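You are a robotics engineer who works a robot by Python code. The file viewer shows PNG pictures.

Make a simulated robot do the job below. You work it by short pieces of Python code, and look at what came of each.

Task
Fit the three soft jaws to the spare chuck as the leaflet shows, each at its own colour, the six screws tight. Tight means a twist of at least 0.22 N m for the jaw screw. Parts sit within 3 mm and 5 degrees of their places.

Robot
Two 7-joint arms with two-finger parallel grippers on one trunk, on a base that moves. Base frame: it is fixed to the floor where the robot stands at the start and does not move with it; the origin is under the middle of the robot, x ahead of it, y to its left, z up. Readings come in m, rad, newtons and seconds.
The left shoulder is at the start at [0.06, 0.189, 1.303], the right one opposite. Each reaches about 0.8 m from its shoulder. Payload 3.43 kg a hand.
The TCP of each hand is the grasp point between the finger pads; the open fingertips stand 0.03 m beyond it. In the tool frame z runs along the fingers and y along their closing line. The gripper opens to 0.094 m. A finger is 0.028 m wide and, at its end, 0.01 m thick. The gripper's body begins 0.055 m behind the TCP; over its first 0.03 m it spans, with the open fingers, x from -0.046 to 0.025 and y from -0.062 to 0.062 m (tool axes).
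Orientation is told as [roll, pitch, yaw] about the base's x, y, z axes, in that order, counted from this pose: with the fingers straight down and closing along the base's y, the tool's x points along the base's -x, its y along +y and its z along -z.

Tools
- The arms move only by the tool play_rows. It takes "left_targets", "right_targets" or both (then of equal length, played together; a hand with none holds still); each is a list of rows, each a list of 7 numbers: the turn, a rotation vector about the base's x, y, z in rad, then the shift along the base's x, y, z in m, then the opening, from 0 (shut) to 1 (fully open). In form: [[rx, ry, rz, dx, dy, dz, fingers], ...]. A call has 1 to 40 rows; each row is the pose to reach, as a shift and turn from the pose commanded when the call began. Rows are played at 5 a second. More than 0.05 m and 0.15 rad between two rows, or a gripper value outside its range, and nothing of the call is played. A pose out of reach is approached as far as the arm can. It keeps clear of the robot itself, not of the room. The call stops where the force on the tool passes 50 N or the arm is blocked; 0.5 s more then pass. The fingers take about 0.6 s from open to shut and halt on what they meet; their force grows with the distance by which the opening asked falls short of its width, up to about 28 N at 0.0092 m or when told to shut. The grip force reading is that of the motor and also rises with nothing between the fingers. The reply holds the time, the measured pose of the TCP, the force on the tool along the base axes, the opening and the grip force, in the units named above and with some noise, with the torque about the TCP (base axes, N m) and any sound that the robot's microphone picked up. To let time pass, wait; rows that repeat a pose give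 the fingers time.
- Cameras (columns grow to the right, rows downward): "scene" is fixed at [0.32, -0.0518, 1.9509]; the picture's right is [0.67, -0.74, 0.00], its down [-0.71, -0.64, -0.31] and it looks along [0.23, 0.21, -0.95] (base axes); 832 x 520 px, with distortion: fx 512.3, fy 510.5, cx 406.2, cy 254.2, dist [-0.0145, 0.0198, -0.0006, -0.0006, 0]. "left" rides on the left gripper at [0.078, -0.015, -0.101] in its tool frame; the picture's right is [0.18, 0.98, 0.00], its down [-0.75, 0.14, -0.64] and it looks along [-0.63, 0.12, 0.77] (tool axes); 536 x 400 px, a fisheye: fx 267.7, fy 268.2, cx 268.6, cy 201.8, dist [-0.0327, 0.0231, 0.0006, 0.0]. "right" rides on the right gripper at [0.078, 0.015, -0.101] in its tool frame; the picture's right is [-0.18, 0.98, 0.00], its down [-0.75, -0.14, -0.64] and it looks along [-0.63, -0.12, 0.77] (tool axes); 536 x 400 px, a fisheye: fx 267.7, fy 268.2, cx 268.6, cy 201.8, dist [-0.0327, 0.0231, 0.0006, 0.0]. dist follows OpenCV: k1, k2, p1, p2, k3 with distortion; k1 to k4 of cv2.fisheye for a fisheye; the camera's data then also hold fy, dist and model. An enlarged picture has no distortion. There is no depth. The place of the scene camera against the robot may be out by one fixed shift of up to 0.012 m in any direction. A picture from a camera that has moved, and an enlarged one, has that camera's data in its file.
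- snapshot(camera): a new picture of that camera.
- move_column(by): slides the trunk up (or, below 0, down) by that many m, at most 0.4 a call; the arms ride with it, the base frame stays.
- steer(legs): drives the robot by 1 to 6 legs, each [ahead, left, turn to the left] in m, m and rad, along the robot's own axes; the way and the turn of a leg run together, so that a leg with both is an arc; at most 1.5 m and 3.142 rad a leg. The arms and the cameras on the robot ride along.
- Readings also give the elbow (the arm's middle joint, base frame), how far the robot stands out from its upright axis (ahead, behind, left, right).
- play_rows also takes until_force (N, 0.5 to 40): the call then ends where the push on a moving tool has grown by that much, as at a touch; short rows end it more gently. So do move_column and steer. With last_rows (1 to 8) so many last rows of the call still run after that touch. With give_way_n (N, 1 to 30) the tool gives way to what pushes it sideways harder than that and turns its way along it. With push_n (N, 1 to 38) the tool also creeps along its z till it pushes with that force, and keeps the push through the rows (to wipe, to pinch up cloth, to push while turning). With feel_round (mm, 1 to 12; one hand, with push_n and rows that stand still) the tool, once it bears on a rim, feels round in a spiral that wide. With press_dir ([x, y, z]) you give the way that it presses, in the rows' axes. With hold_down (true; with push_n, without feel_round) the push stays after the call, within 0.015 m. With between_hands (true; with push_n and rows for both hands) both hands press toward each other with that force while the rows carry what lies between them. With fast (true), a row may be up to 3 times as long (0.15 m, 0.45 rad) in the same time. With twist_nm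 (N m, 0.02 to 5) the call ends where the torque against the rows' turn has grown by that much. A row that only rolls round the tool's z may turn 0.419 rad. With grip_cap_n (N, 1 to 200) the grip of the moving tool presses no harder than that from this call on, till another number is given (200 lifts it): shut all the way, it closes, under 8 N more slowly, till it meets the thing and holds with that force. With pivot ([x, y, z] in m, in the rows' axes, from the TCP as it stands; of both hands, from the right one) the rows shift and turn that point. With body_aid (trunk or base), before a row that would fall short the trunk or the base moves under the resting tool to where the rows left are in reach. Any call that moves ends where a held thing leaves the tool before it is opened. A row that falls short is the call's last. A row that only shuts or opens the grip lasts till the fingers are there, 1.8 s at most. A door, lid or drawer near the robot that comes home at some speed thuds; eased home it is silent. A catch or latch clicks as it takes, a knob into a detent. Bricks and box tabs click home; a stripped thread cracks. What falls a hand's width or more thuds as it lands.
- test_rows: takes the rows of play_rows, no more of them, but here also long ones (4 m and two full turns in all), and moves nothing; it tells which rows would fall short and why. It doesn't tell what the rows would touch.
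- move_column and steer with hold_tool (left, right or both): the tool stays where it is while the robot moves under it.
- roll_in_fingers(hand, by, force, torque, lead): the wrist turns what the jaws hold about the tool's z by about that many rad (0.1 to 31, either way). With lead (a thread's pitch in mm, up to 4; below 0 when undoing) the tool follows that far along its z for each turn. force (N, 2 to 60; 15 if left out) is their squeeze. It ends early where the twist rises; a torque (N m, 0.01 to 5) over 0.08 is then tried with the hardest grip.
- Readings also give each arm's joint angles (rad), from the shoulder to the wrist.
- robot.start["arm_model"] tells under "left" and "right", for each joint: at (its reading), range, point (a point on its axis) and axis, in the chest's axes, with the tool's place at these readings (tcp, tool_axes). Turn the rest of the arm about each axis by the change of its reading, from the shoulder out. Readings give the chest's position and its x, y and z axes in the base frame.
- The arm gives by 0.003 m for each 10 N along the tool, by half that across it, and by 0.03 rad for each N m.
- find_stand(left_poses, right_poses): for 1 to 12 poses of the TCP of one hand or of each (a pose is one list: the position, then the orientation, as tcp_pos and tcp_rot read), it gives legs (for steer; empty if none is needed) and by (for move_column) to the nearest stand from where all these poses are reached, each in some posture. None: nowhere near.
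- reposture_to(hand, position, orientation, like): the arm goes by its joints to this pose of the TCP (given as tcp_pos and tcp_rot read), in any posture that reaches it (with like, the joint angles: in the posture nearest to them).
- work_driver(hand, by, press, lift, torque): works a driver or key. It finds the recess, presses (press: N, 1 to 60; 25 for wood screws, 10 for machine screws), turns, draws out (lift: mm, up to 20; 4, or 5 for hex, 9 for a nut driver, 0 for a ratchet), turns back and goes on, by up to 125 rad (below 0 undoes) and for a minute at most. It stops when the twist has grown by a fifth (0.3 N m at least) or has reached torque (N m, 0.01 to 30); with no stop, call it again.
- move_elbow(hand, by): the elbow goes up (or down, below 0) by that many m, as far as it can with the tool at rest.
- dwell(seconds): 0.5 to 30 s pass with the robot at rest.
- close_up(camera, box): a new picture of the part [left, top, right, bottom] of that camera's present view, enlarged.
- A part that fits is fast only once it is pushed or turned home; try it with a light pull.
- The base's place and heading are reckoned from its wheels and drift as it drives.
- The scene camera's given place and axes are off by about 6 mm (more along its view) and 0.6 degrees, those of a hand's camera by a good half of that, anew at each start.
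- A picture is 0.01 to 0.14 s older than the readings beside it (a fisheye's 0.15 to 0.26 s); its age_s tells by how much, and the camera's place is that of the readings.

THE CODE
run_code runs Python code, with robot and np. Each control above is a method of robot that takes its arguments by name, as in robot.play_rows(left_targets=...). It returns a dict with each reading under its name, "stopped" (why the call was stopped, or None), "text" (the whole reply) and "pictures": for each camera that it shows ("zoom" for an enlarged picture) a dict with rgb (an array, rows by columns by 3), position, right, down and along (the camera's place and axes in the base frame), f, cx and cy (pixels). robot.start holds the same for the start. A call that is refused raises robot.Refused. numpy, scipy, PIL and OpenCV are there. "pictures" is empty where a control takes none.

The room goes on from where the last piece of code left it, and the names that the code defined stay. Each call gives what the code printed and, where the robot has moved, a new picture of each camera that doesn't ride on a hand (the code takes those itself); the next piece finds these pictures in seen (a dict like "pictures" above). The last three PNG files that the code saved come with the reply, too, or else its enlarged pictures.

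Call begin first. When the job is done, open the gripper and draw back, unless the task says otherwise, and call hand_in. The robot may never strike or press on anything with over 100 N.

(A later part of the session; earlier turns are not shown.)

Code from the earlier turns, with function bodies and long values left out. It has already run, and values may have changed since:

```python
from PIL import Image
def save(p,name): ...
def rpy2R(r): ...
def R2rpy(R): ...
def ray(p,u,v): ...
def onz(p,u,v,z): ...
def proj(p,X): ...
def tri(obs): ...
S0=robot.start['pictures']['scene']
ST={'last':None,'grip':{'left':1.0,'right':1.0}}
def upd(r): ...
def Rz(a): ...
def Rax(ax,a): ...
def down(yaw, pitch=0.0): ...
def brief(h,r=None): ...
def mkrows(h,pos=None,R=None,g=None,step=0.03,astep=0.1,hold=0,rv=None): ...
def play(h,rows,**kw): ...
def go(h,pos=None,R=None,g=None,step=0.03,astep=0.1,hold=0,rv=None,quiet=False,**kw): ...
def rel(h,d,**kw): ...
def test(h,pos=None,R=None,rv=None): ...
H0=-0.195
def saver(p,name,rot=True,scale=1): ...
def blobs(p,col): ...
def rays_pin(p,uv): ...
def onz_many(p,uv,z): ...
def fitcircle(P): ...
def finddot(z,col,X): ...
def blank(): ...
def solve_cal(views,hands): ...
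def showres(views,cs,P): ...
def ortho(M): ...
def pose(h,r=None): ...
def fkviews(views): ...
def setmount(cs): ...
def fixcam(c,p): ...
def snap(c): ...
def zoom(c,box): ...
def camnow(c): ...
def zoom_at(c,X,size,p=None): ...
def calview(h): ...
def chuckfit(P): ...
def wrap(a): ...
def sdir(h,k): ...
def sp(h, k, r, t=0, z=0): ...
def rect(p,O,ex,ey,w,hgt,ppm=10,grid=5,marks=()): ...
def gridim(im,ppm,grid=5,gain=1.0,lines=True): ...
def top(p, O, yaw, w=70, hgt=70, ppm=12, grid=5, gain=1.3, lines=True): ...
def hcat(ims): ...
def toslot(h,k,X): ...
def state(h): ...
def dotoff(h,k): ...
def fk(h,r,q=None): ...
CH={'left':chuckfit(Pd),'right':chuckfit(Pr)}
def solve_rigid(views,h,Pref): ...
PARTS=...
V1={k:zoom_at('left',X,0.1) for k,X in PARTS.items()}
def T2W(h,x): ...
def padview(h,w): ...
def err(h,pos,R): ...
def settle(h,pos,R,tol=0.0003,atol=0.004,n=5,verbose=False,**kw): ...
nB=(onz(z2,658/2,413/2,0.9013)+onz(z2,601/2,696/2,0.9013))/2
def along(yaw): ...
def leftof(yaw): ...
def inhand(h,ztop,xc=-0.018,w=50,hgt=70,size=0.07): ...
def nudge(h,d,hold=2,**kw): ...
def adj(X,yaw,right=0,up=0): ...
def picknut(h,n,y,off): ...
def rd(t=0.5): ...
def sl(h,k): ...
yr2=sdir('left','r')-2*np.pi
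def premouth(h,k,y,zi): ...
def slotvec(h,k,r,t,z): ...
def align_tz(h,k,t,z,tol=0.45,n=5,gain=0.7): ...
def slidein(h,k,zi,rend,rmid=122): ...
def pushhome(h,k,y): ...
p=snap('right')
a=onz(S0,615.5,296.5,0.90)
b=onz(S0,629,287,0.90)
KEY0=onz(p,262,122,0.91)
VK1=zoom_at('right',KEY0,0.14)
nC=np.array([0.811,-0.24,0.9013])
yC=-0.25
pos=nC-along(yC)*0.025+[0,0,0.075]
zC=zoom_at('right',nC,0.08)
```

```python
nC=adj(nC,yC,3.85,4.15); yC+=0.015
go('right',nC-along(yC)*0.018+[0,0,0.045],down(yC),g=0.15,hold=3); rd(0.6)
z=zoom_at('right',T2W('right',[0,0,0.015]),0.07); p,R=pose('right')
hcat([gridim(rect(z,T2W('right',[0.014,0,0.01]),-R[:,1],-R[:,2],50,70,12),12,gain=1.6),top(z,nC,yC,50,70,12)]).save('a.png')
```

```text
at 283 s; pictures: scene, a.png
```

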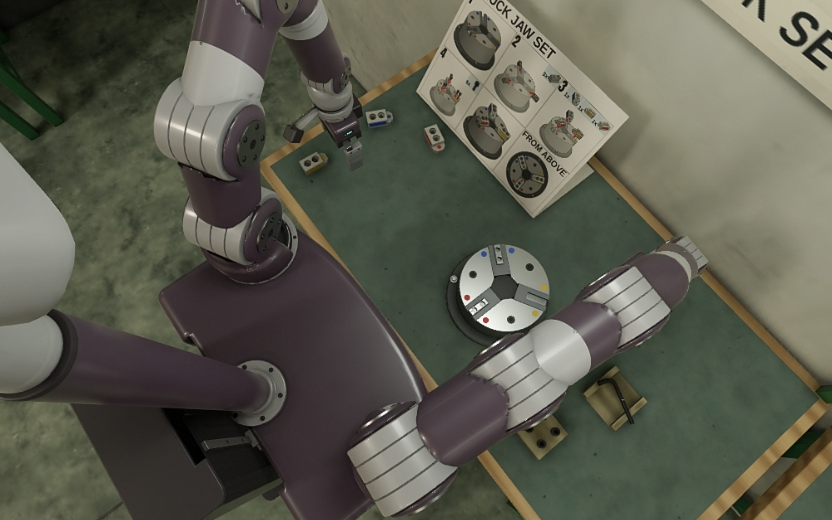

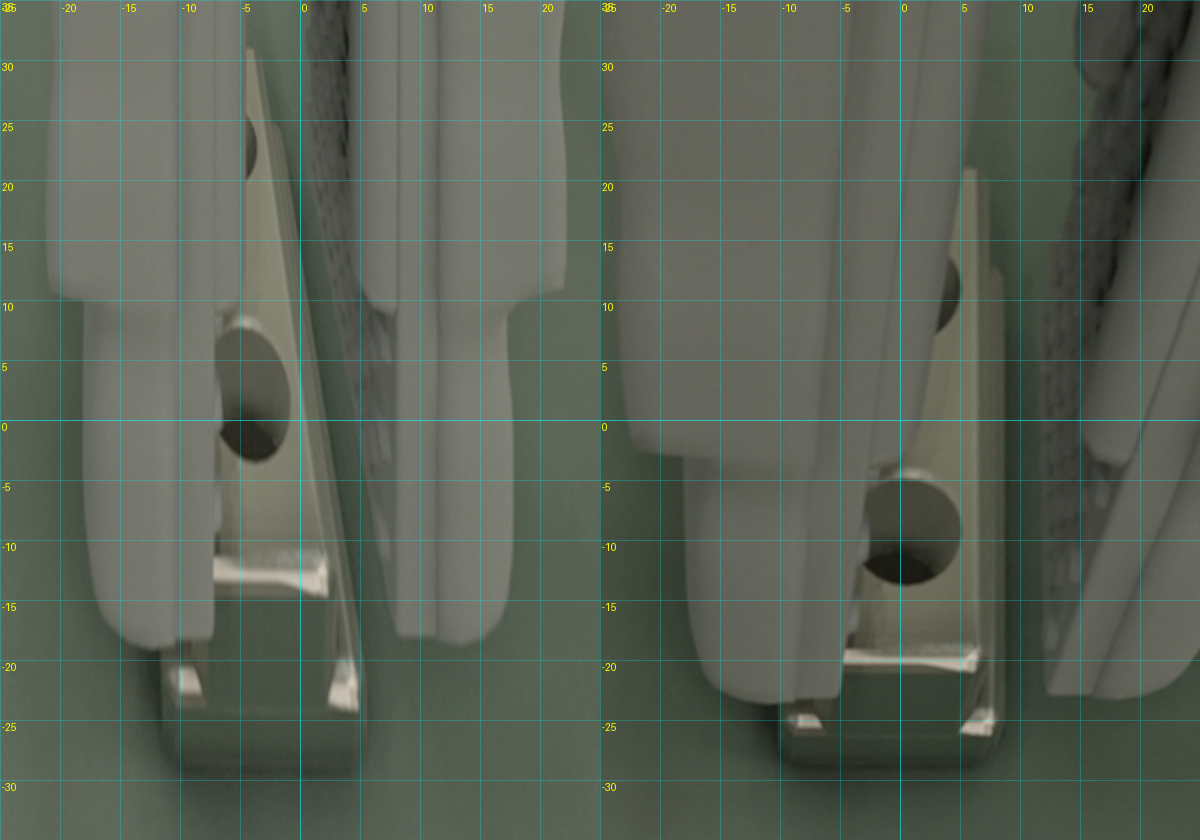

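```python
nC=adj(nC,yC,0.2,0.5); nC[2]=0.9005
def picknut(h,n,y,off):
    gp=n+along(y)*off+[0,0,0.0205]
    go(h,gp+[0,0,0.028],down(y),g=0.36,step=0.015,hold=2); rd(0.4)
    go(h,gp+[0,0,0.014],down(y),step=0.005,hold=2); rd(0.4); print(err(h,gp+[0,0,0.014],down(y)))
    r=go(h,gp,down(y),step=0.004,hold=2,until_force=5); rd(0.4); print(err(h,gp,down(y)))
    if r['stopped']: return
    go(h,g=0.2,hold=1); go(h,g=0.0,hold=3); rd(0.5); brief(h); p,R=pose(h)
    nt=R.T@(n-p); print('nut top centre in tool',nt)
    rel(h,[0,0,0.03],step=0.01,hold=1); rd(0.5); brief(h)
    im,z=inhand(h,nt[2]-0.0015,xc=off); im.save('a.png'); return nt
ntC=picknut('right',nC,yC,-0.018)
```

```text
(array([-0.0005, -0.0004, -0.0012]), array([ 0.0061, -0.0026, -0.0021]))
(array([ 0.0007, -0.0009,  0.0006]), array([ 0.0008,  0.002 , -0.0046]))
right pos [ 0.799  -0.2381  0.9166] rot [ 0.     0.    -0.234] F [-0.3, -0.6, -0.3] [-0.3, 0.05, 0.15] T [-0.02, -0.02, 0.02] w 0.0139 gf 27.6 stop None
nut top centre in tool [-0.0191 -0.0008  0.0199]
right pos [ 0.7991 -0.2389  0.949 ] rot [-0.002  0.    -0.234] F [0.1, 0.9, 0.1] [0.13, 0.08, -0.77] T [0.06, 0.02, -0.02] w 0.0139 gf 28.2 stop None
at 292 s; pictures: scene, a.png
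```

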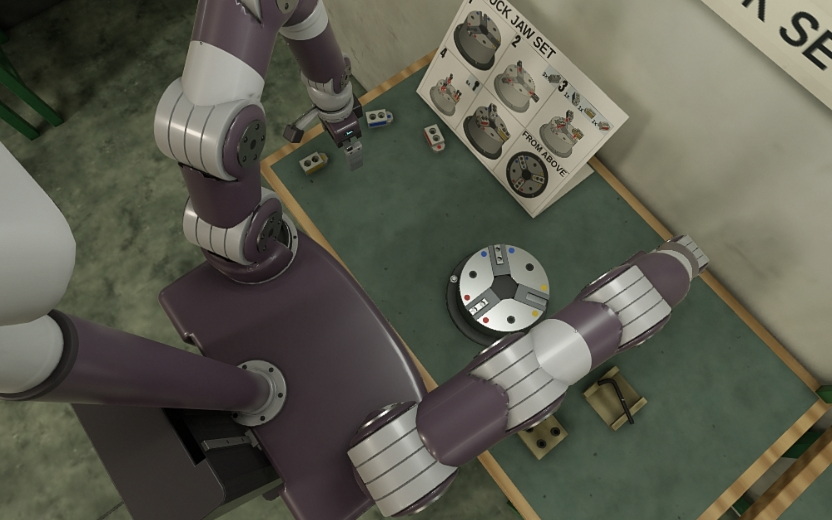

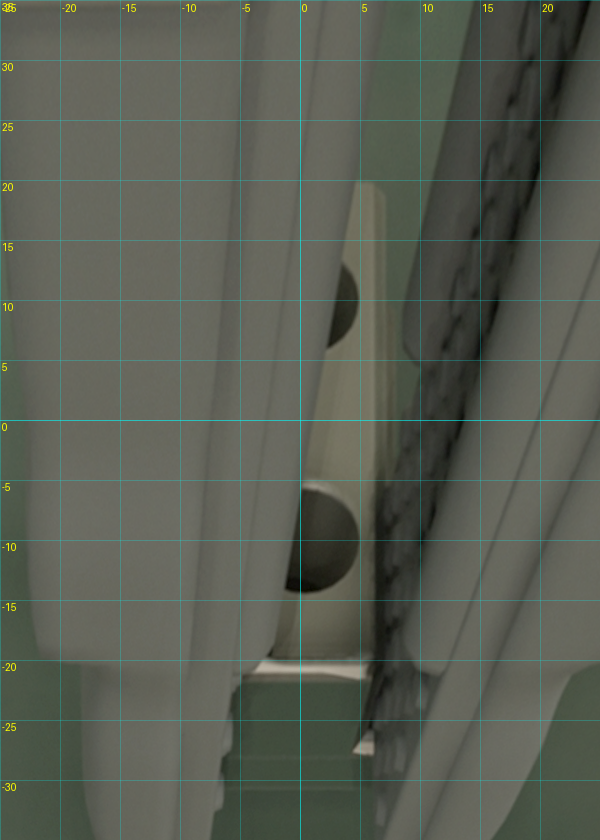

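```python
yy=wrap(sdir('right','y')+np.pi); print(yy)
go('right',[0.76,-0.24,1.05],down(yC))
go('right',sp('right','y',0.1156,0,0.075),down(yy),hold=1)
go('right',sp('right','y',0.1156,0,0.047),down(yy),step=0.01,hold=2); rd(0.6); sl('right','y')
r=rel('right',[0,0,-0.011],step=0.0005,until_force=3); sl('right','y'); rd(0.6); sl('right','y')
for i in range(3):
    if ST['last']['right_mean force'][2]>0.5: break
    nudge('right',[0,0,-0.0006]); rd(0.6); sl('right','y')
zt=toslot('right','y',pose('right')[0])[2]; print(zt)
premouth('right','y',yy,(zt-15.3)/1000)
```

```text
1.9110639481065768
rtz [116.48  -0.56  45.79] rot mrad [ 1.8 -2.2  4.1] F [ 0.03  0.27 -0.7 ] T [ 0.029 -0.022  0.02 ] w 0.0139 
STOPPED stopped in row 16 (right hand): the force on the tool changed by as much as was asked; the commanded pose now lies on the row's line, as far along as the tool got
rtz [115.91   0.39  39.9 ] rot mrad [ 1.1 -2.9  4.2] F [-0.32  0.31 -1.  ] T [0.009 0.003 0.04 ] w 0.0139 stopped in row 16 (right hand): the forc
rtz [115.92   0.35  39.88] rot mrad [ 1.  -2.9  4.2] F [ 0.15  0.32 -0.55] T [-0.013  0.038 -0.02 ] w 0.0139 
rtz [115.92   0.35  39.88] rot mrad [ 1.  -2.9  4.2] F [ 0.06  0.15 -0.41] T [0.022 0.029 0.01 ] w 0.0139 
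rtz [116.19   0.22  40.18] rot mrad [ 0.7 -5.7  4.6] F [-0.47  0.31  2.21] T [-0.014 -0.111  0.01 ] w 0.0139 
40.184761798305324
rtz [141.5   -0.21  25.73] rot mrad [ 1.2  4.6 -3.9] F [ 0.25  0.61 -0.77] T [-0.003  0.009  0.02 ] w 0.0139 
rtz [134.35  -0.29  25.26] rot mrad [-3.4 -3.  -2.2] F [-0.11  0.05 -0.97] T [ 0.032  0.001 -0.01 ] w 0.0139 
rtz [130.76   0.24  24.46] rot mrad [-2.7 -2.5 -2.2] F [-0.11 -0.07 -0.68] T [ 0.025  0.019 -0.03 ] w 0.0139
at 314 s; pictures: scene, a.png
```

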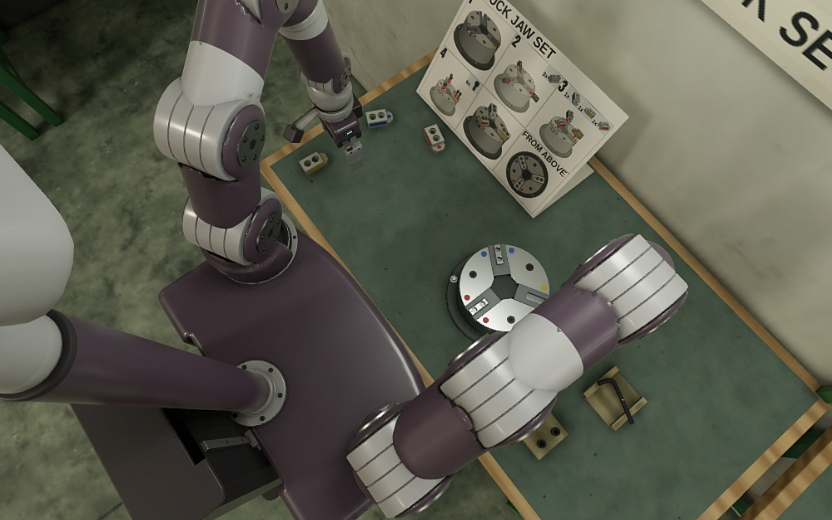

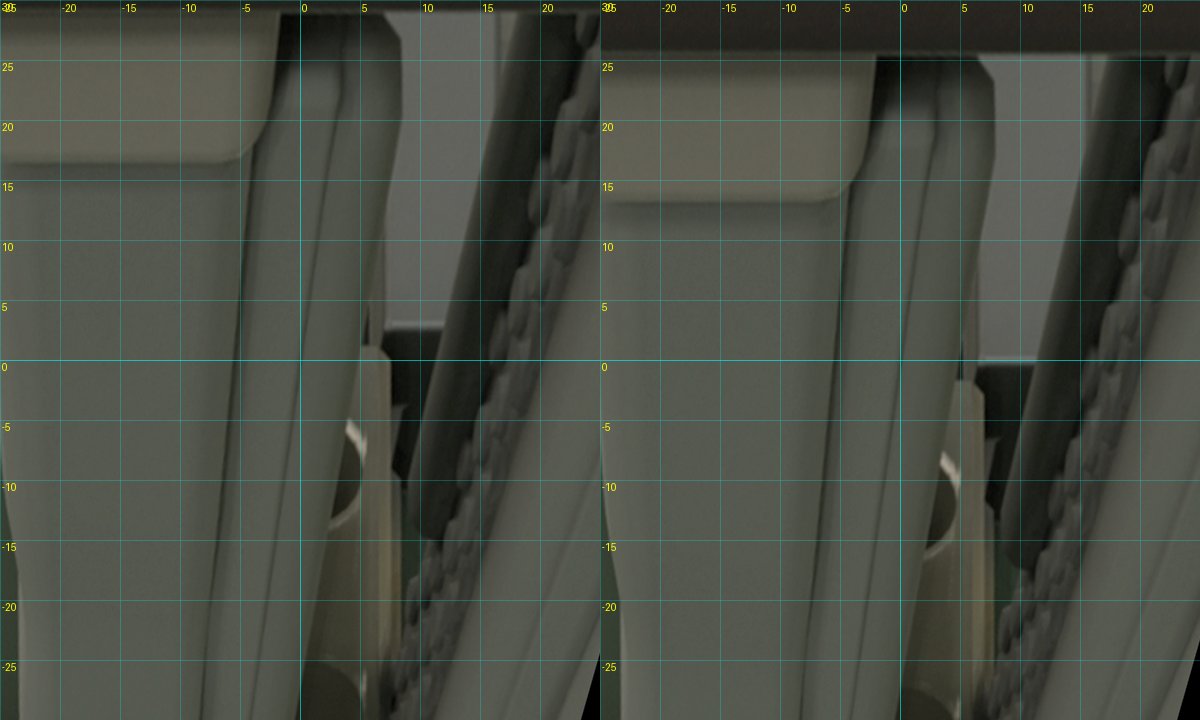

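```python
ok=slidein('right','y',24.7,104.5)
if ok:
    if ST['last']['right_mean force'][2]<-2: nudge('right',[0,0,-0.0008]); rd(); sl('right','y')
    zy3=pushhome('right','y',yy)
```

```text
rtz [121.44   0.46  24.89] rot mrad [-3.5 -2.8 -1.2] F [-0.09  0.85 -0.27] T [ 0.003 -0.009  0.03 ] w 0.0139 
rtz [104.24   1.66  24.23] rot mrad [-4.7 -3.1  1.7] F [-0.2  -0.72 -0.74] T [0.019 0.007 0.   ] w 0.0139 
rtz [127.86   0.14  20.46] rot mrad [-2.6  5.7  3.6] F [-0.06 -0.07 -0.38] T [-0.003 -0.022 -0.01 ] w 0.0052 
rtz [105.4    0.59  19.33] rot mrad [ 0.4 -3.9 -4.8] F [-0.43 -0.58  0.2 ] T [ 0.013 -0.006  0.03 ] w 0.0052 
STOPPED stopped in row 9 (right hand): the force on the tool changed by as much as was asked; the commanded pose now lies on the row's line, as far along as the tool got
rtz [102.3    0.62  19.04] rot mrad [ 0.1 -3.7 -6.9] F [ 1.79  0.39 -0.49] T [-0.036  0.072  0.   ] w 0.0052
at 332 s; pictures: scene, a.png
```

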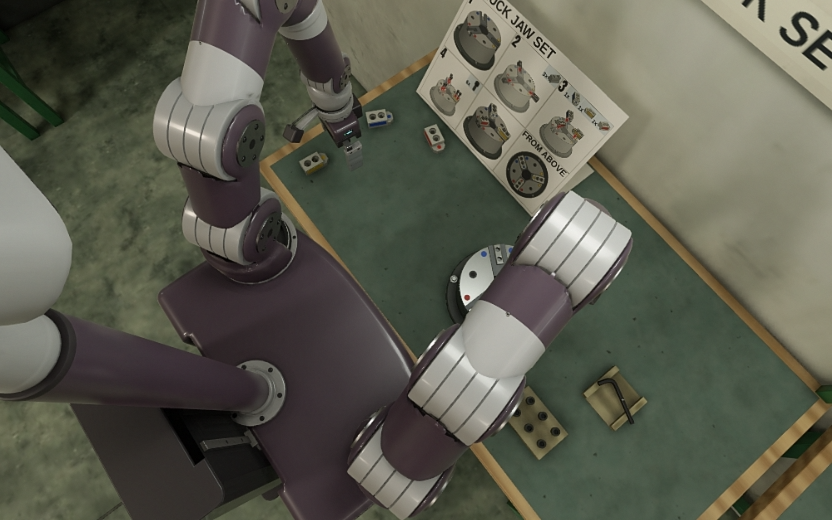

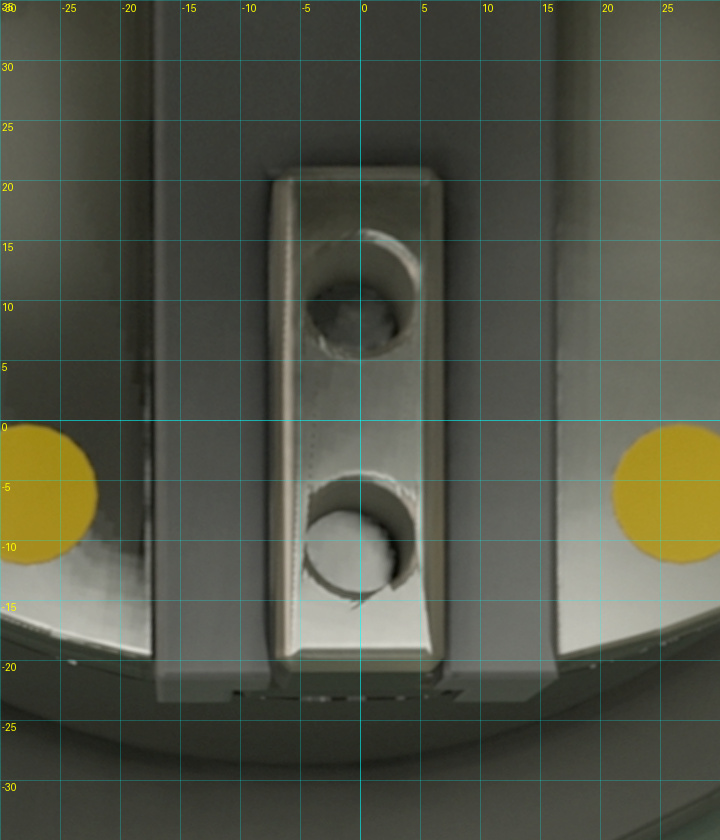

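```python
go('right',[0.62,-0.2,1.1],down(0.8)); go('right',[0.56,-0.33,1.1],down(H0),g=1.0)
rd(); pJ=snap('left'); save(pJ,'a.png')
V2={k:zoom_at('left',PARTS[k]+[0,0,0.005],0.11) for k in ('jr','jb','jy')}
hcat([Image.fromarray(V2[k]['rgb']) for k in V2]).save('b.png')
hcat([Image.fromarray(V1[k]['rgb']) for k in V2]).save('c.png')
```

```text
at 339 s; pictures: scene, a.png, b.png, c.png
```

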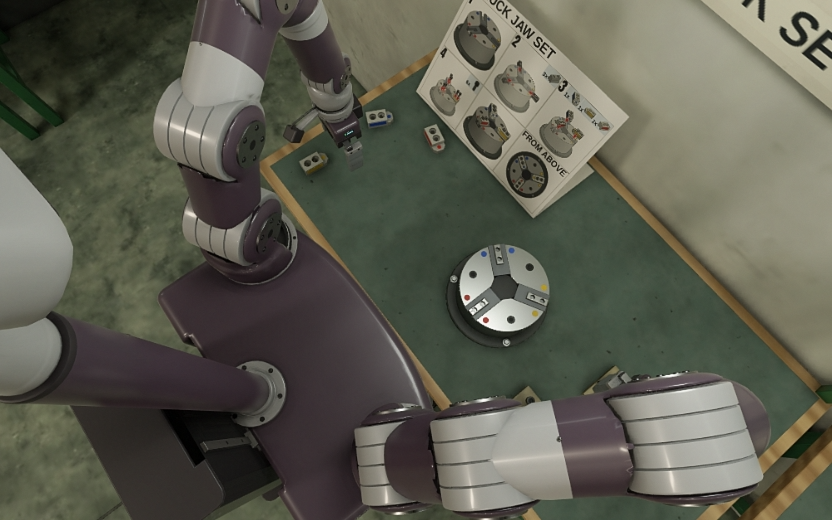

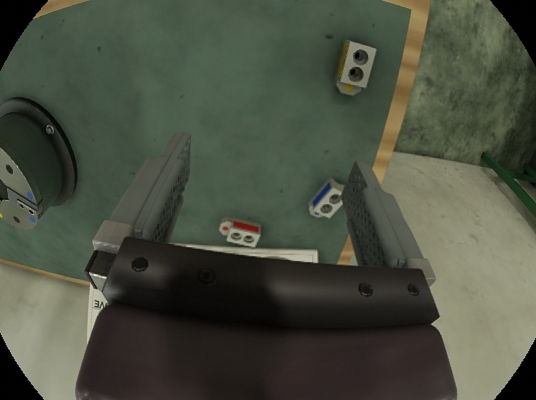

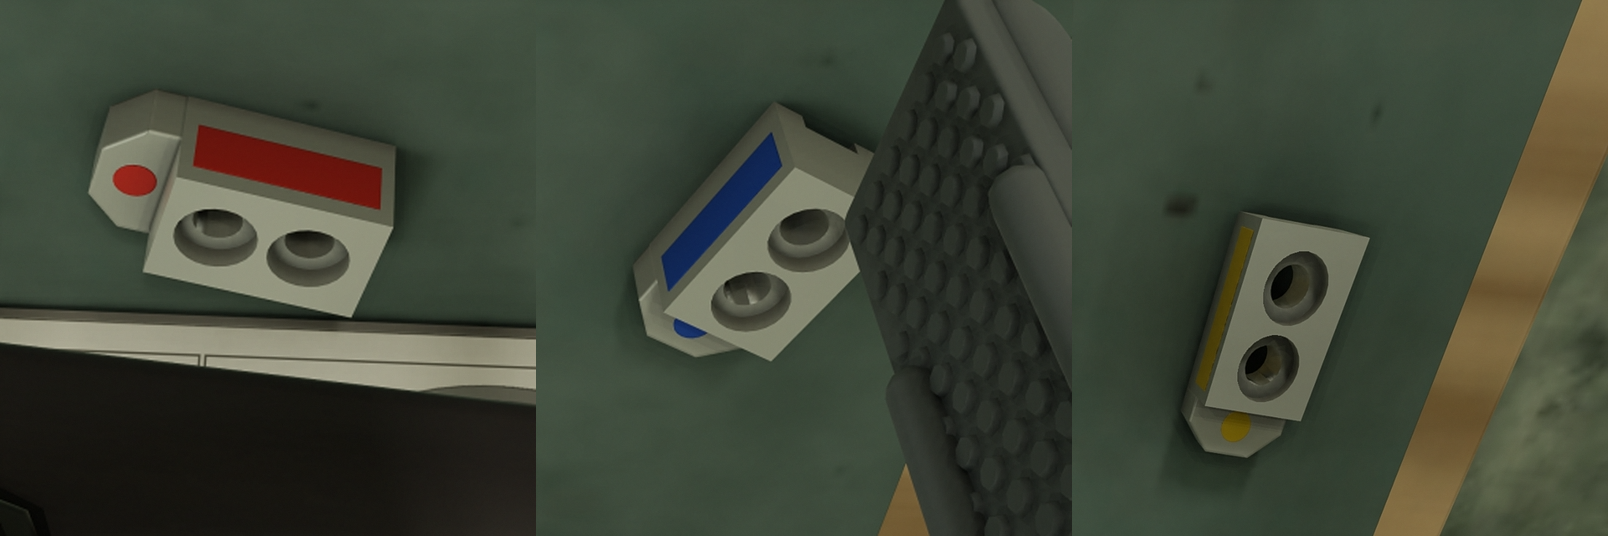

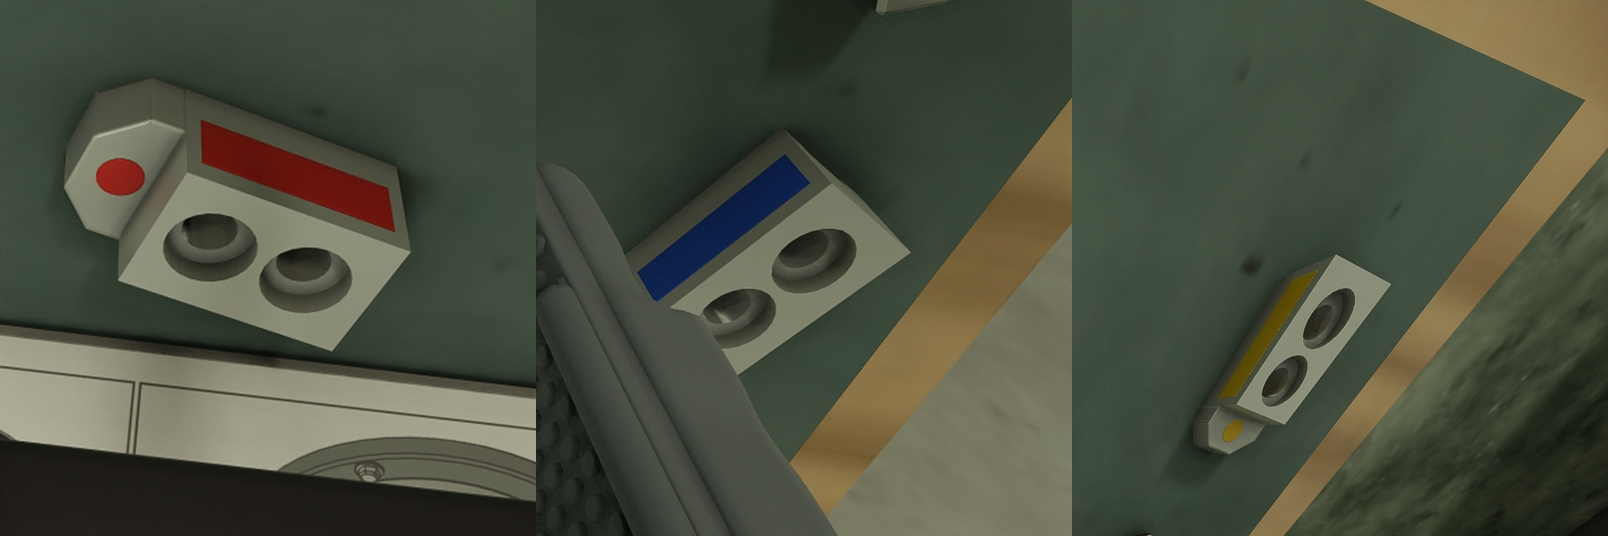

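```python
J={}
cr=[((178,177),(188,171)),((392,226),(410,250)),((353,317),(332,351)),((144,271),(118,281))]
for a,b in cr: print('r',tri([(V2['jr'],*a),(V1['jr'],*b)]))
cy=[((1263-1072,218),(1336-1072,255)),((1369-1072,237),(1391-1072,283)),((1300-1072,421),(1285-1072,425)),((1206-1072,405),(1234-1072,400))]
for a,b in cy: print('y',tri([(V2['jy'],*a),(V1['jy'],*b)]))
print('b',tri([(V2['jb'],795-536,167),(V1['jb'],831-536,183)]))
zj=0.9035
def jawfrom(z,inner,outer,zz):
    a=onz(z,*inner,zz); b=onz(z,*outer,zz); print(np.linalg.norm(a-b)); return (a+b)/2,np.arctan2(*(a-b)[[1,0]])
J['r']=jawfrom(V2['jr'],(215.5,237),(308,258),zj); J['b']=jawfrom(V2['jb'],(751-536,301),(807-536,240),zj); J['y']=jawfrom(V2['jy'],(1268-1072,368),(1296-1072,288),zj); print(J)
hcat([top(V2['j'+k],*J[k],50,80,10) for k in 'rby']).save('a.png')
```

```text
r (array([0.8074, 0.2818, 0.907 ]), [0.0005865857733670907, 0.000586585773367205])
r (array([0.8268, 0.3229, 0.9075]), [0.0004677477351596974, 0.00046774773515974777])
r (array([0.8558, 0.3102, 0.9062]), [0.0004410691784417709, 0.00044106917844163987])
r (array([0.8353, 0.2685, 0.9064]), [0.0003328401051940619, 0.000332840105194073])
y (array([0.5658, 0.4501, 0.9066]), [0.0003703855309998047, 0.00037038553099991])
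y (array([0.5734, 0.4785, 0.9068]), [0.0004863161523889136, 0.0004863161523889633])
y (array([0.618 , 0.4666, 0.9073]), [0.0002348041698093433, 0.00023480416980945935])
y (array([0.6094, 0.4379, 0.9053]), [0.0016009354131713812, 0.0016009354131713595])
b (array([0.7505, 0.4299, 0.9071]), [0.00044265724872768596, 0.00044265724872764205])
0.02034301531968197
0.02005280517163002
0.02025411731556814
{'r': (array([0.8349, 0.2939, 0.9035]), np.float64(-2.026510927697349)), 'b': (array([0.7823, 0.4283, 0.9035]), np.float64(-0.6232685326227739)), 'y': (array([0.5936, 0.4595, 0.9035]), np.float64(-0.27175522150583165))}
at 339 s; pictures: a.png
```

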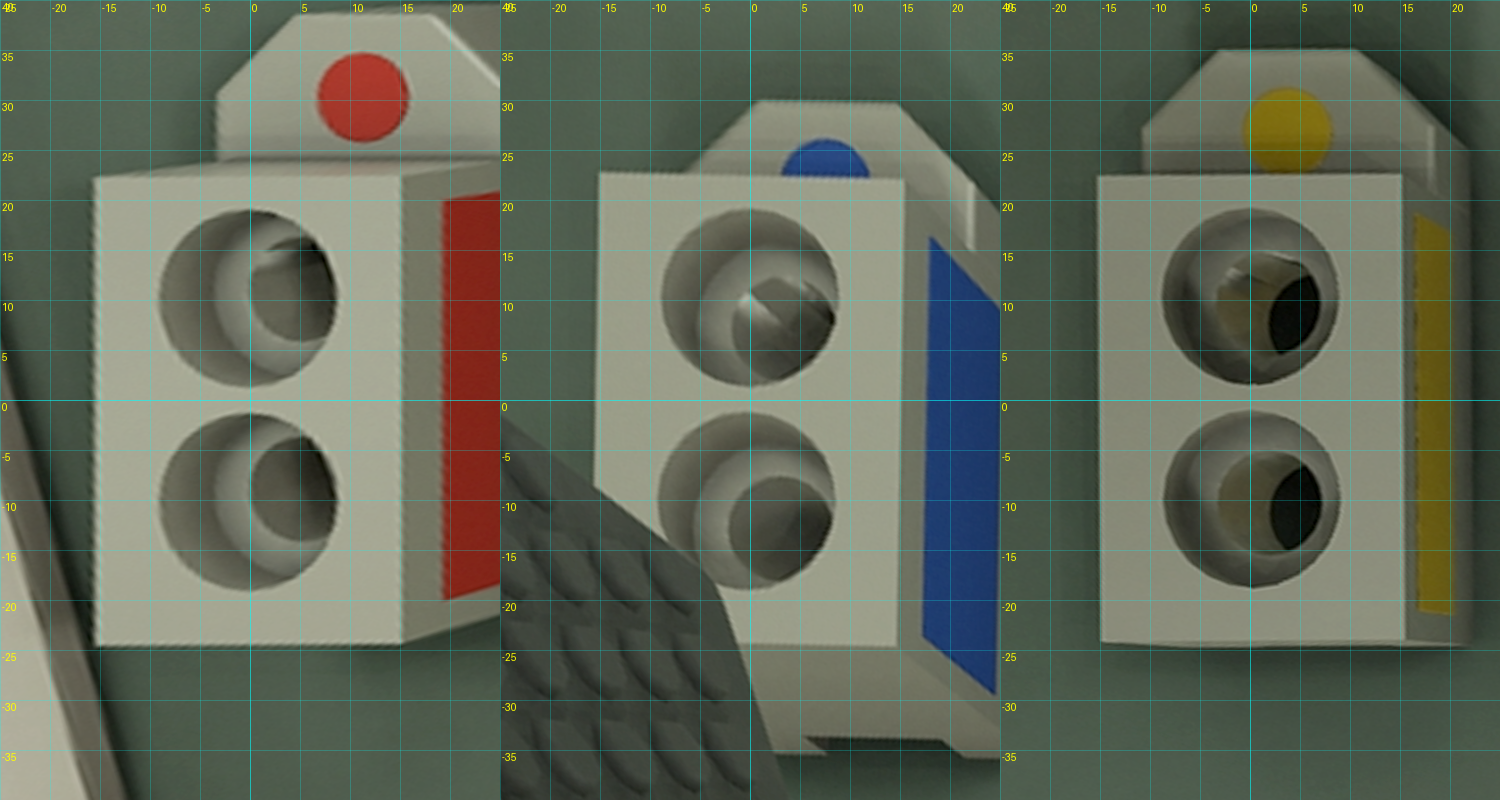

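```python
br=onz(S0,532,217,0.886); bl=onz(S0,416,91,0.886); e=(bl-br)/np.linalg.norm(bl-br); print(br,bl,e)
o,d=ray(S0,629,117); tt=((br-o)@e)/(d@e); tr=o+d*tt; n=np.array([e[1],-e[0],0]); print(tr,(tr-br)@n,tr[2]-br[2])
Lb1=onz(V2['jr'],10,308,0.886); Lb2=onz(V2['jr'],530,322,0.886); print(Lb1,Lb2)
zj=0.9067
J['r']=jawfrom(V2['jr'],(215.5,237),(308,258),zj); J['b']=jawfrom(V2['jb'],(751-536,301),(807-536,240),zj); J['y']=jawfrom(V2['jy'],(1268-1072,368),(1296-1072,288),zj); print(J)
print('red jaw to leaflet',(Lb1-J['r'][0])@n)
def hoverjaw(k):
    c,y=J[k]
    go('left',c+[0,0,0.065],down(y),g=0.62,hold=3); rd(0.6)
    z=zoom_at('left',c,0.09); top(z,c,y,60,80,11).save('a.png'); return z
zz=hoverjaw('b')
```

```text
[0.836  0.0325 0.886 ] [0.9115 0.4482 0.886 ] [0.1788 0.9839 0.    ]
[1.0024 0.0023 1.1252] 0.16918032894363336 0.23915689771315574
[0.8667 0.2272 0.886 ] [0.887  0.3467 0.886 ]
0.02010930711796175
0.019822431013106403
0.020021430407513228
{'r': (array([0.8314, 0.2947, 0.9067]), np.float64(-2.0265109276973483)), 'b': (array([0.7795, 0.4276, 0.9067]), np.float64(-0.6232685326227734)), 'y': (array([0.593 , 0.4584, 0.9067]), np.float64(-0.27175522150583264))}
red jaw to leaflet 0.04678060492801742
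at 342 s; pictures: scene, a.png
```

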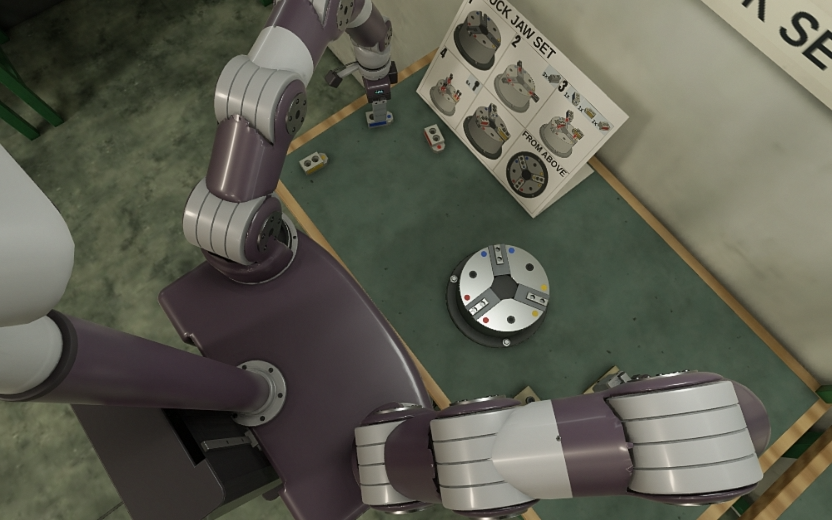

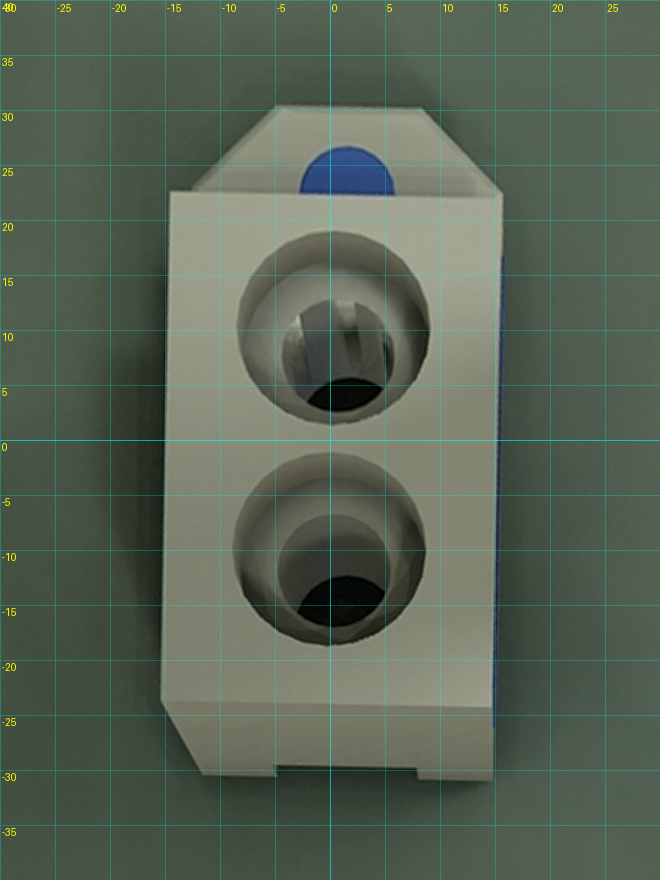

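```python
J['b']=(adj(J['b'][0],J['b'][1],0.1,0.1),J['b'][1]-0.019)
def pickjaw(k,g=0.48):
    c,y=J[k]; h='left'; gp=c+along(y)*0.002+[0,0,0.013]
    go(h,gp+[0,0,0.026],down(y),g=g,step=0.01,hold=2); rd(); print(err(h,gp+[0,0,0.026],down(y)))
    r=go(h,gp,down(y),step=0.005,hold=2,until_force=5); rd(); print(err(h,gp,down(y)))
    if r['stopped']: return
    go(h,g=0.36,hold=1); go(h,g=0.0,hold=3); rd(); brief(h); p,R=pose(h)
    jt=R.T@(c-p); print('jaw top centre in tool',jt)
    rel(h,[0,0,0.03],step=0.01,hold=1); rd(); brief(h)
    im,z=inhand(h,jt[2],xc=jt[0],hgt=80,size=0.08); im.save('a.png'); return jt
jt=pickjaw('b')
```

```text
(array([0.0015, 0.0004, 0.0014]), array([0.0028, 0.0028, 0.001 ]))
(array([ 0.0008, -0.0007,  0.0002]), array([-0.0035, -0.0037, -0.0008]))
left pos [0.7812 0.428  0.9153] rot [ 0.002  0.003 -0.642] F [-0.1, 0.5, -0.3] [-0.24, -0.35, 0.26] T [0.0, 0.02, 0.01] w 0.0297 gf 28.1 stop None
jaw top centre in tool [0.0008 0.0007 0.0119]
left pos [0.7816 0.4278 0.9463] rot [ 0.002  0.003 -0.642] F [-0.1, -0.7, -0.5] [0.06, 0.05, -0.9] T [-0.05, -0.01, 0.0] w 0.0297 gf 27.6 stop None
at 350 s; pictures: scene, a.png
```

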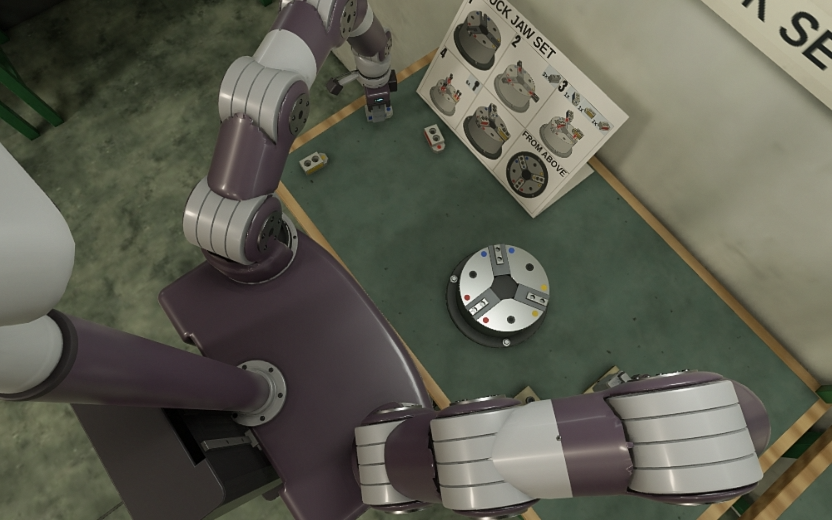

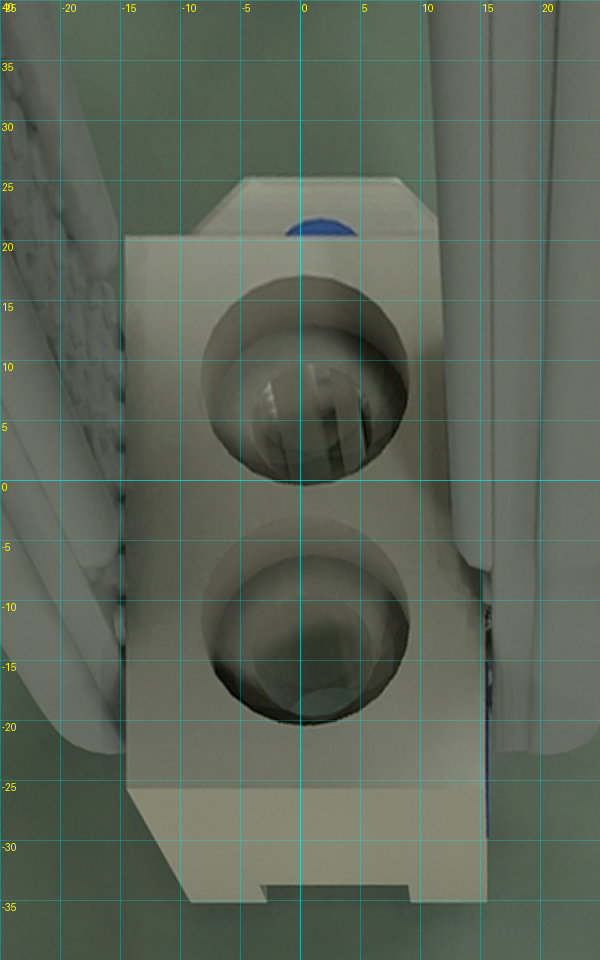

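```python
go('left',[0.74,0.36,1.05],down(J['b'][1]))
yb=wrap(sdir('left','b')+np.pi)
go('left',sp('left','b',0.06445,0.0003,0.08),down(yb),hold=1)
go('left',sp('left','b',0.06445,0.0003,0.055),down(yb),step=0.01,hold=2); rd(); sl('left','b')
go('left',sp('left','b',0.06445,0.0003,0.046),down(yb),step=0.003,hold=2); rd(); sl('left','b')
z=zoom_at('left',sp('left','b',0.075,0,0.0),0.09); saver(z,'a.png',scale=2)
top(z,sp('left','b',0.08,0,0.002),yb,90,60).save('b.png')
```

```text
rtz [64.63  1.25 55.62] rot mrad [-1.2 -2.5  3. ] F [-0.28 -0.09 -0.86] T [-0.014 -0.001 -0.01 ] w 0.0297 
rtz [64.04  0.26 46.26] rot mrad [-0.2 -1.5 -7.8] F [ 0.22 -0.11 -0.72] T [0.   0.   0.02] w 0.0297
at 360 s; pictures: scene, a.png, b.png
```

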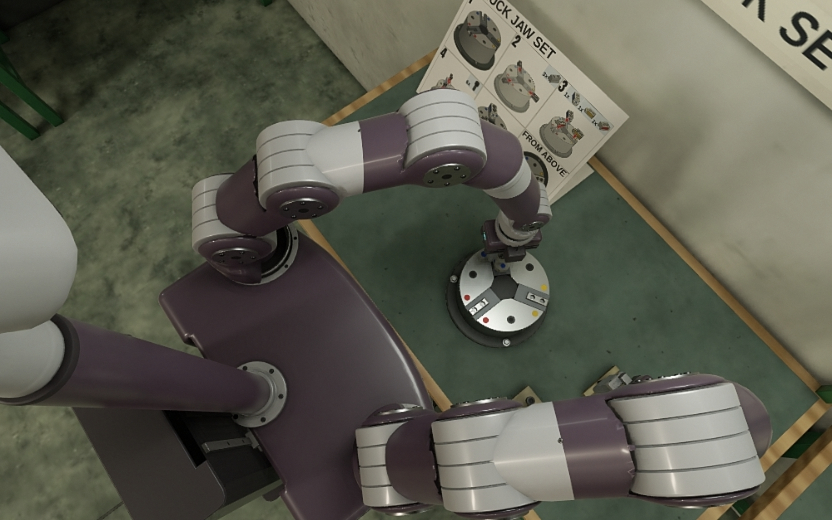

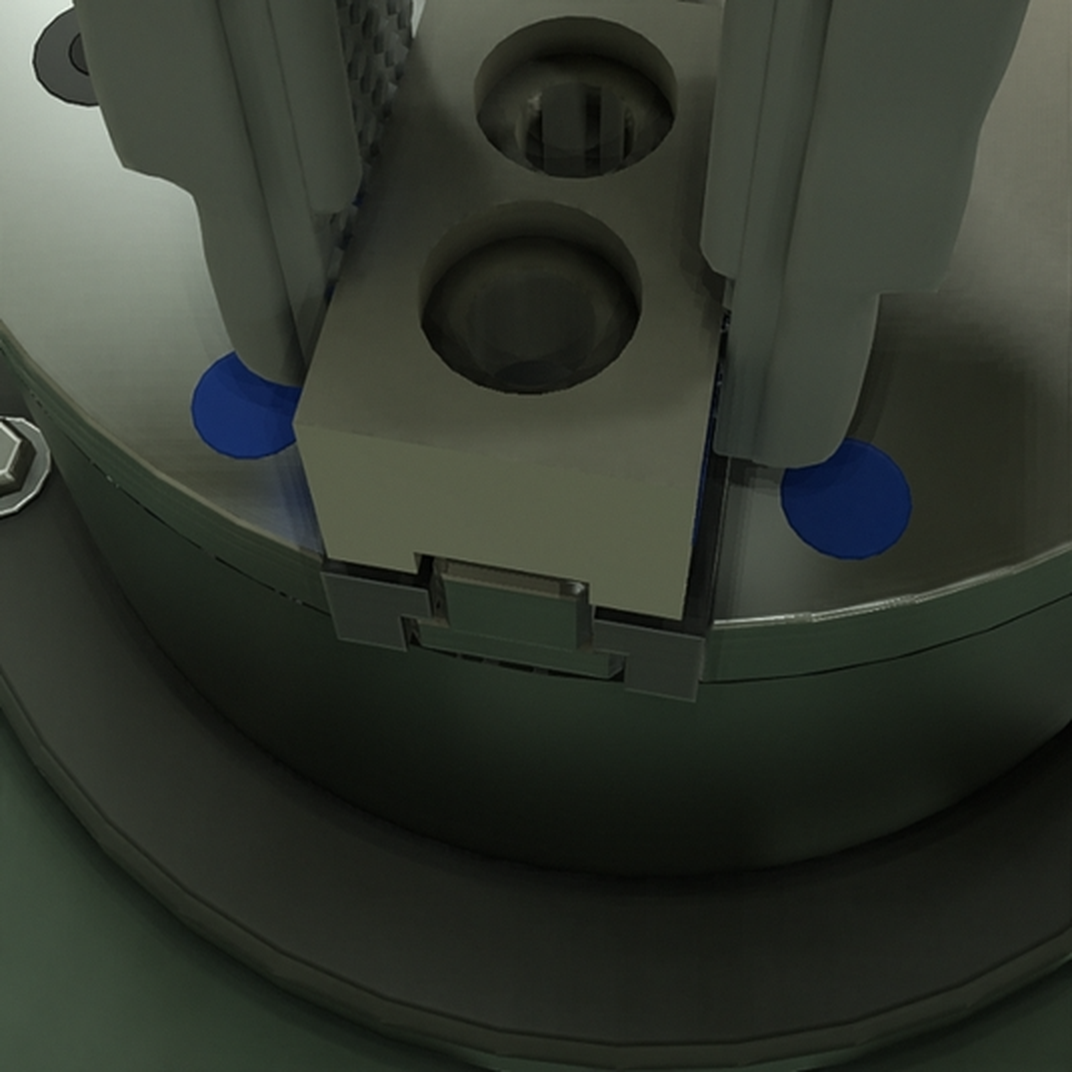

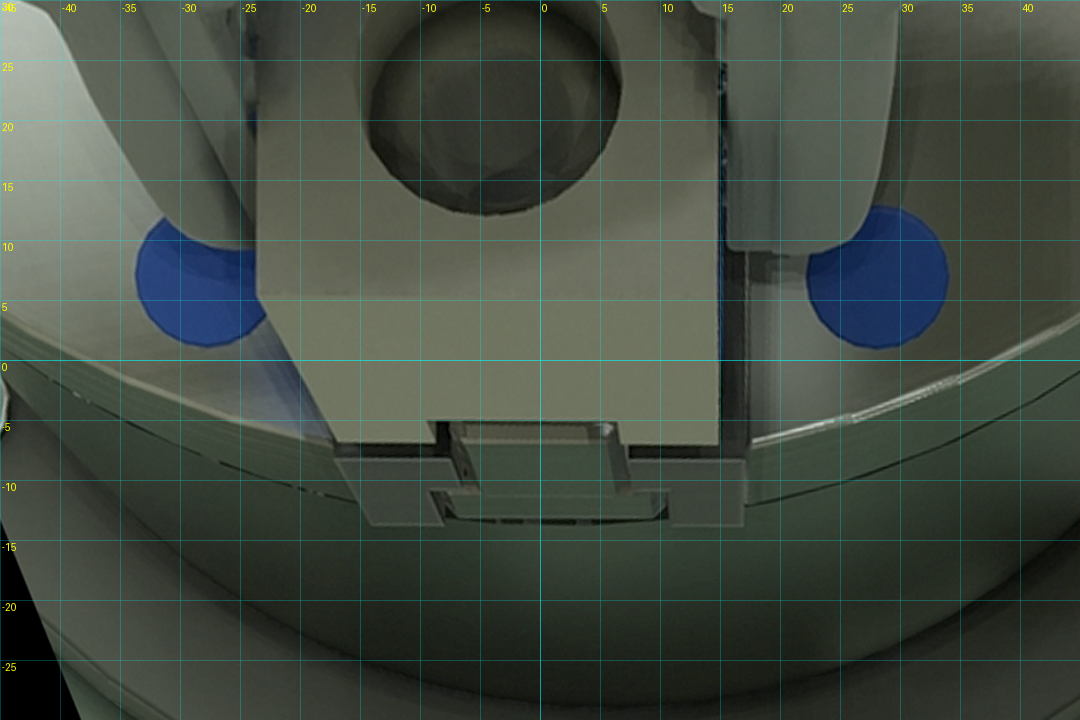

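```python
r=go('left',sp('left','b',0.06445,0.0003,0.034),down(yb),step=0.0007,until_force=5); rd(); sl('left','b')
z=zoom_at('left',sp('left','b',0.075,0,0.0),0.09); saver(z,'a.png',scale=2)
```

```text
STOPPED stopped in row 14 (left hand): the force on the tool changed by as much as was asked; the commanded pose now lies on the row's line, as far along as the tool got
rtz [64.42 -0.17 39.7 ] rot mrad [-1.1  4.5  0.6] F [ 0.27  0.42 -0.71] T [-0.013 -0.015 -0.02 ] w 0.0297
at 364 s; pictures: scene, a.png
```

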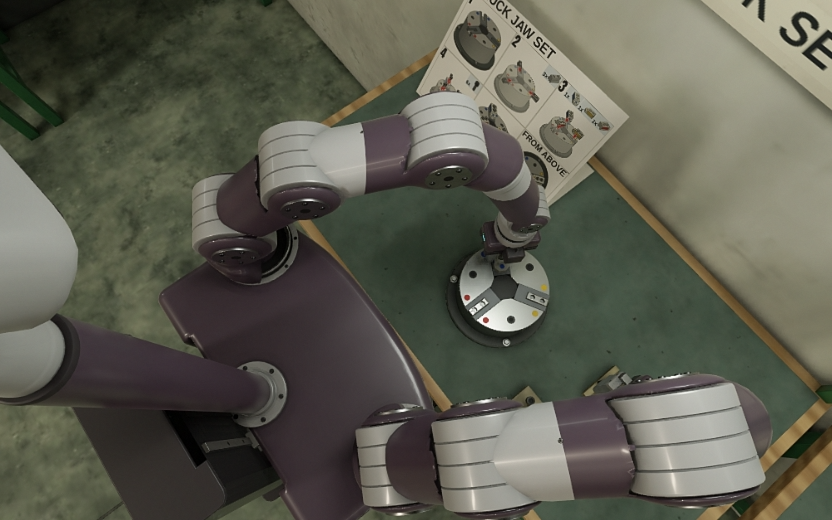

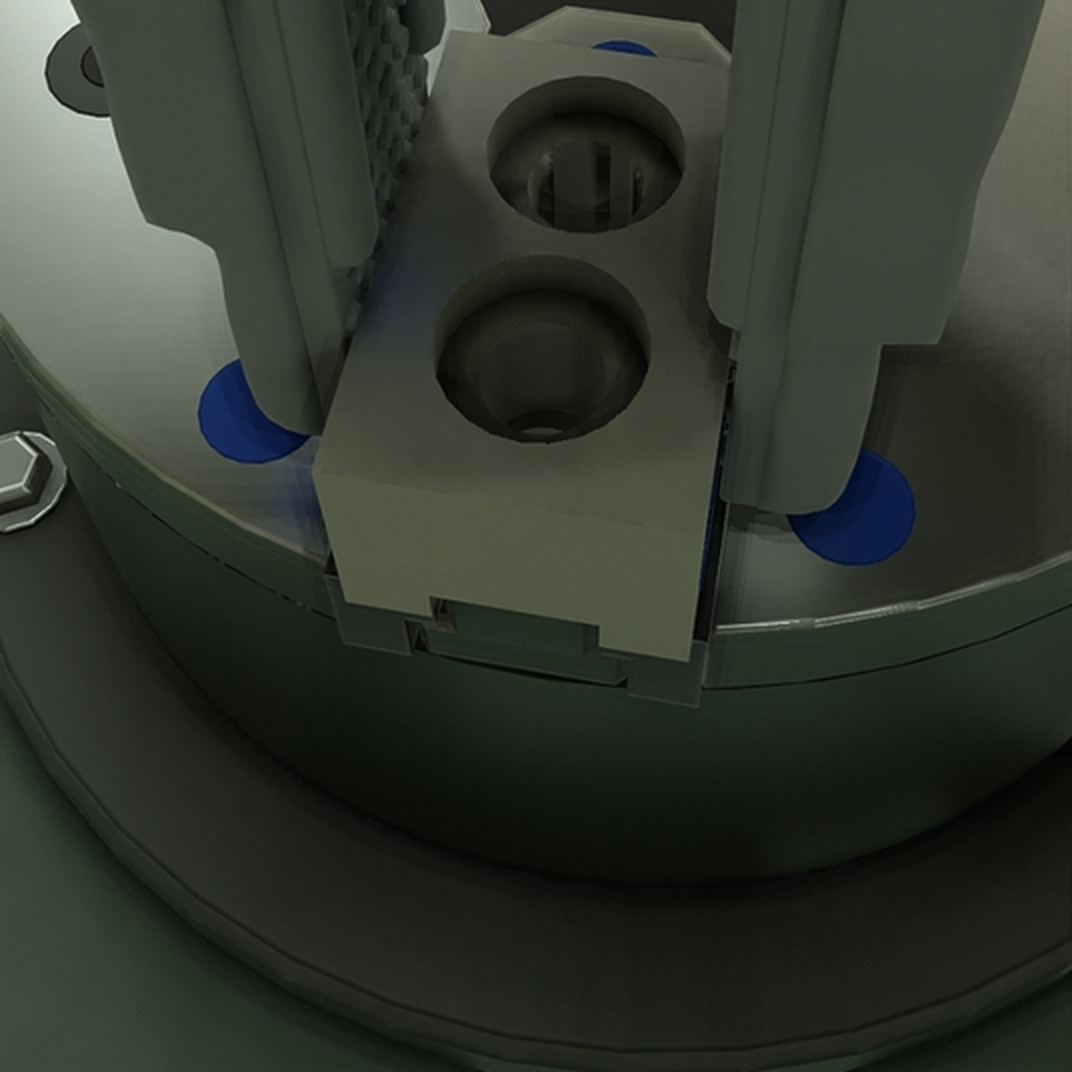

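```python
def bear(h,k,f=1.5,n=8,d=0.0006):
    for i in range(n):
        if ST['last'][h+'_mean force'][2]>f: break
        nudge(h,[0,0,-d]); rd(0.5); sl(h,k)
bear('left','b')
z=zoom_at('left',sp('left','b',0.085,0,0.0),0.05); saver(z,'a.png',scale=2)
```

```text
rtz [64.39 -0.14 39.7 ] rot mrad [-1.   4.6 -1.4] F [ 0.23  1.35 -0.62] T [-0.042 -0.003 -0.02 ] w 0.0297 
rtz [64.42 -0.22 39.74] rot mrad [-1.1  5.   1.7] F [-0.16  1.7   3.04] T [-0.017  0.041 -0.03 ] w 0.0297
at 366 s; pictures: scene, a.png
```

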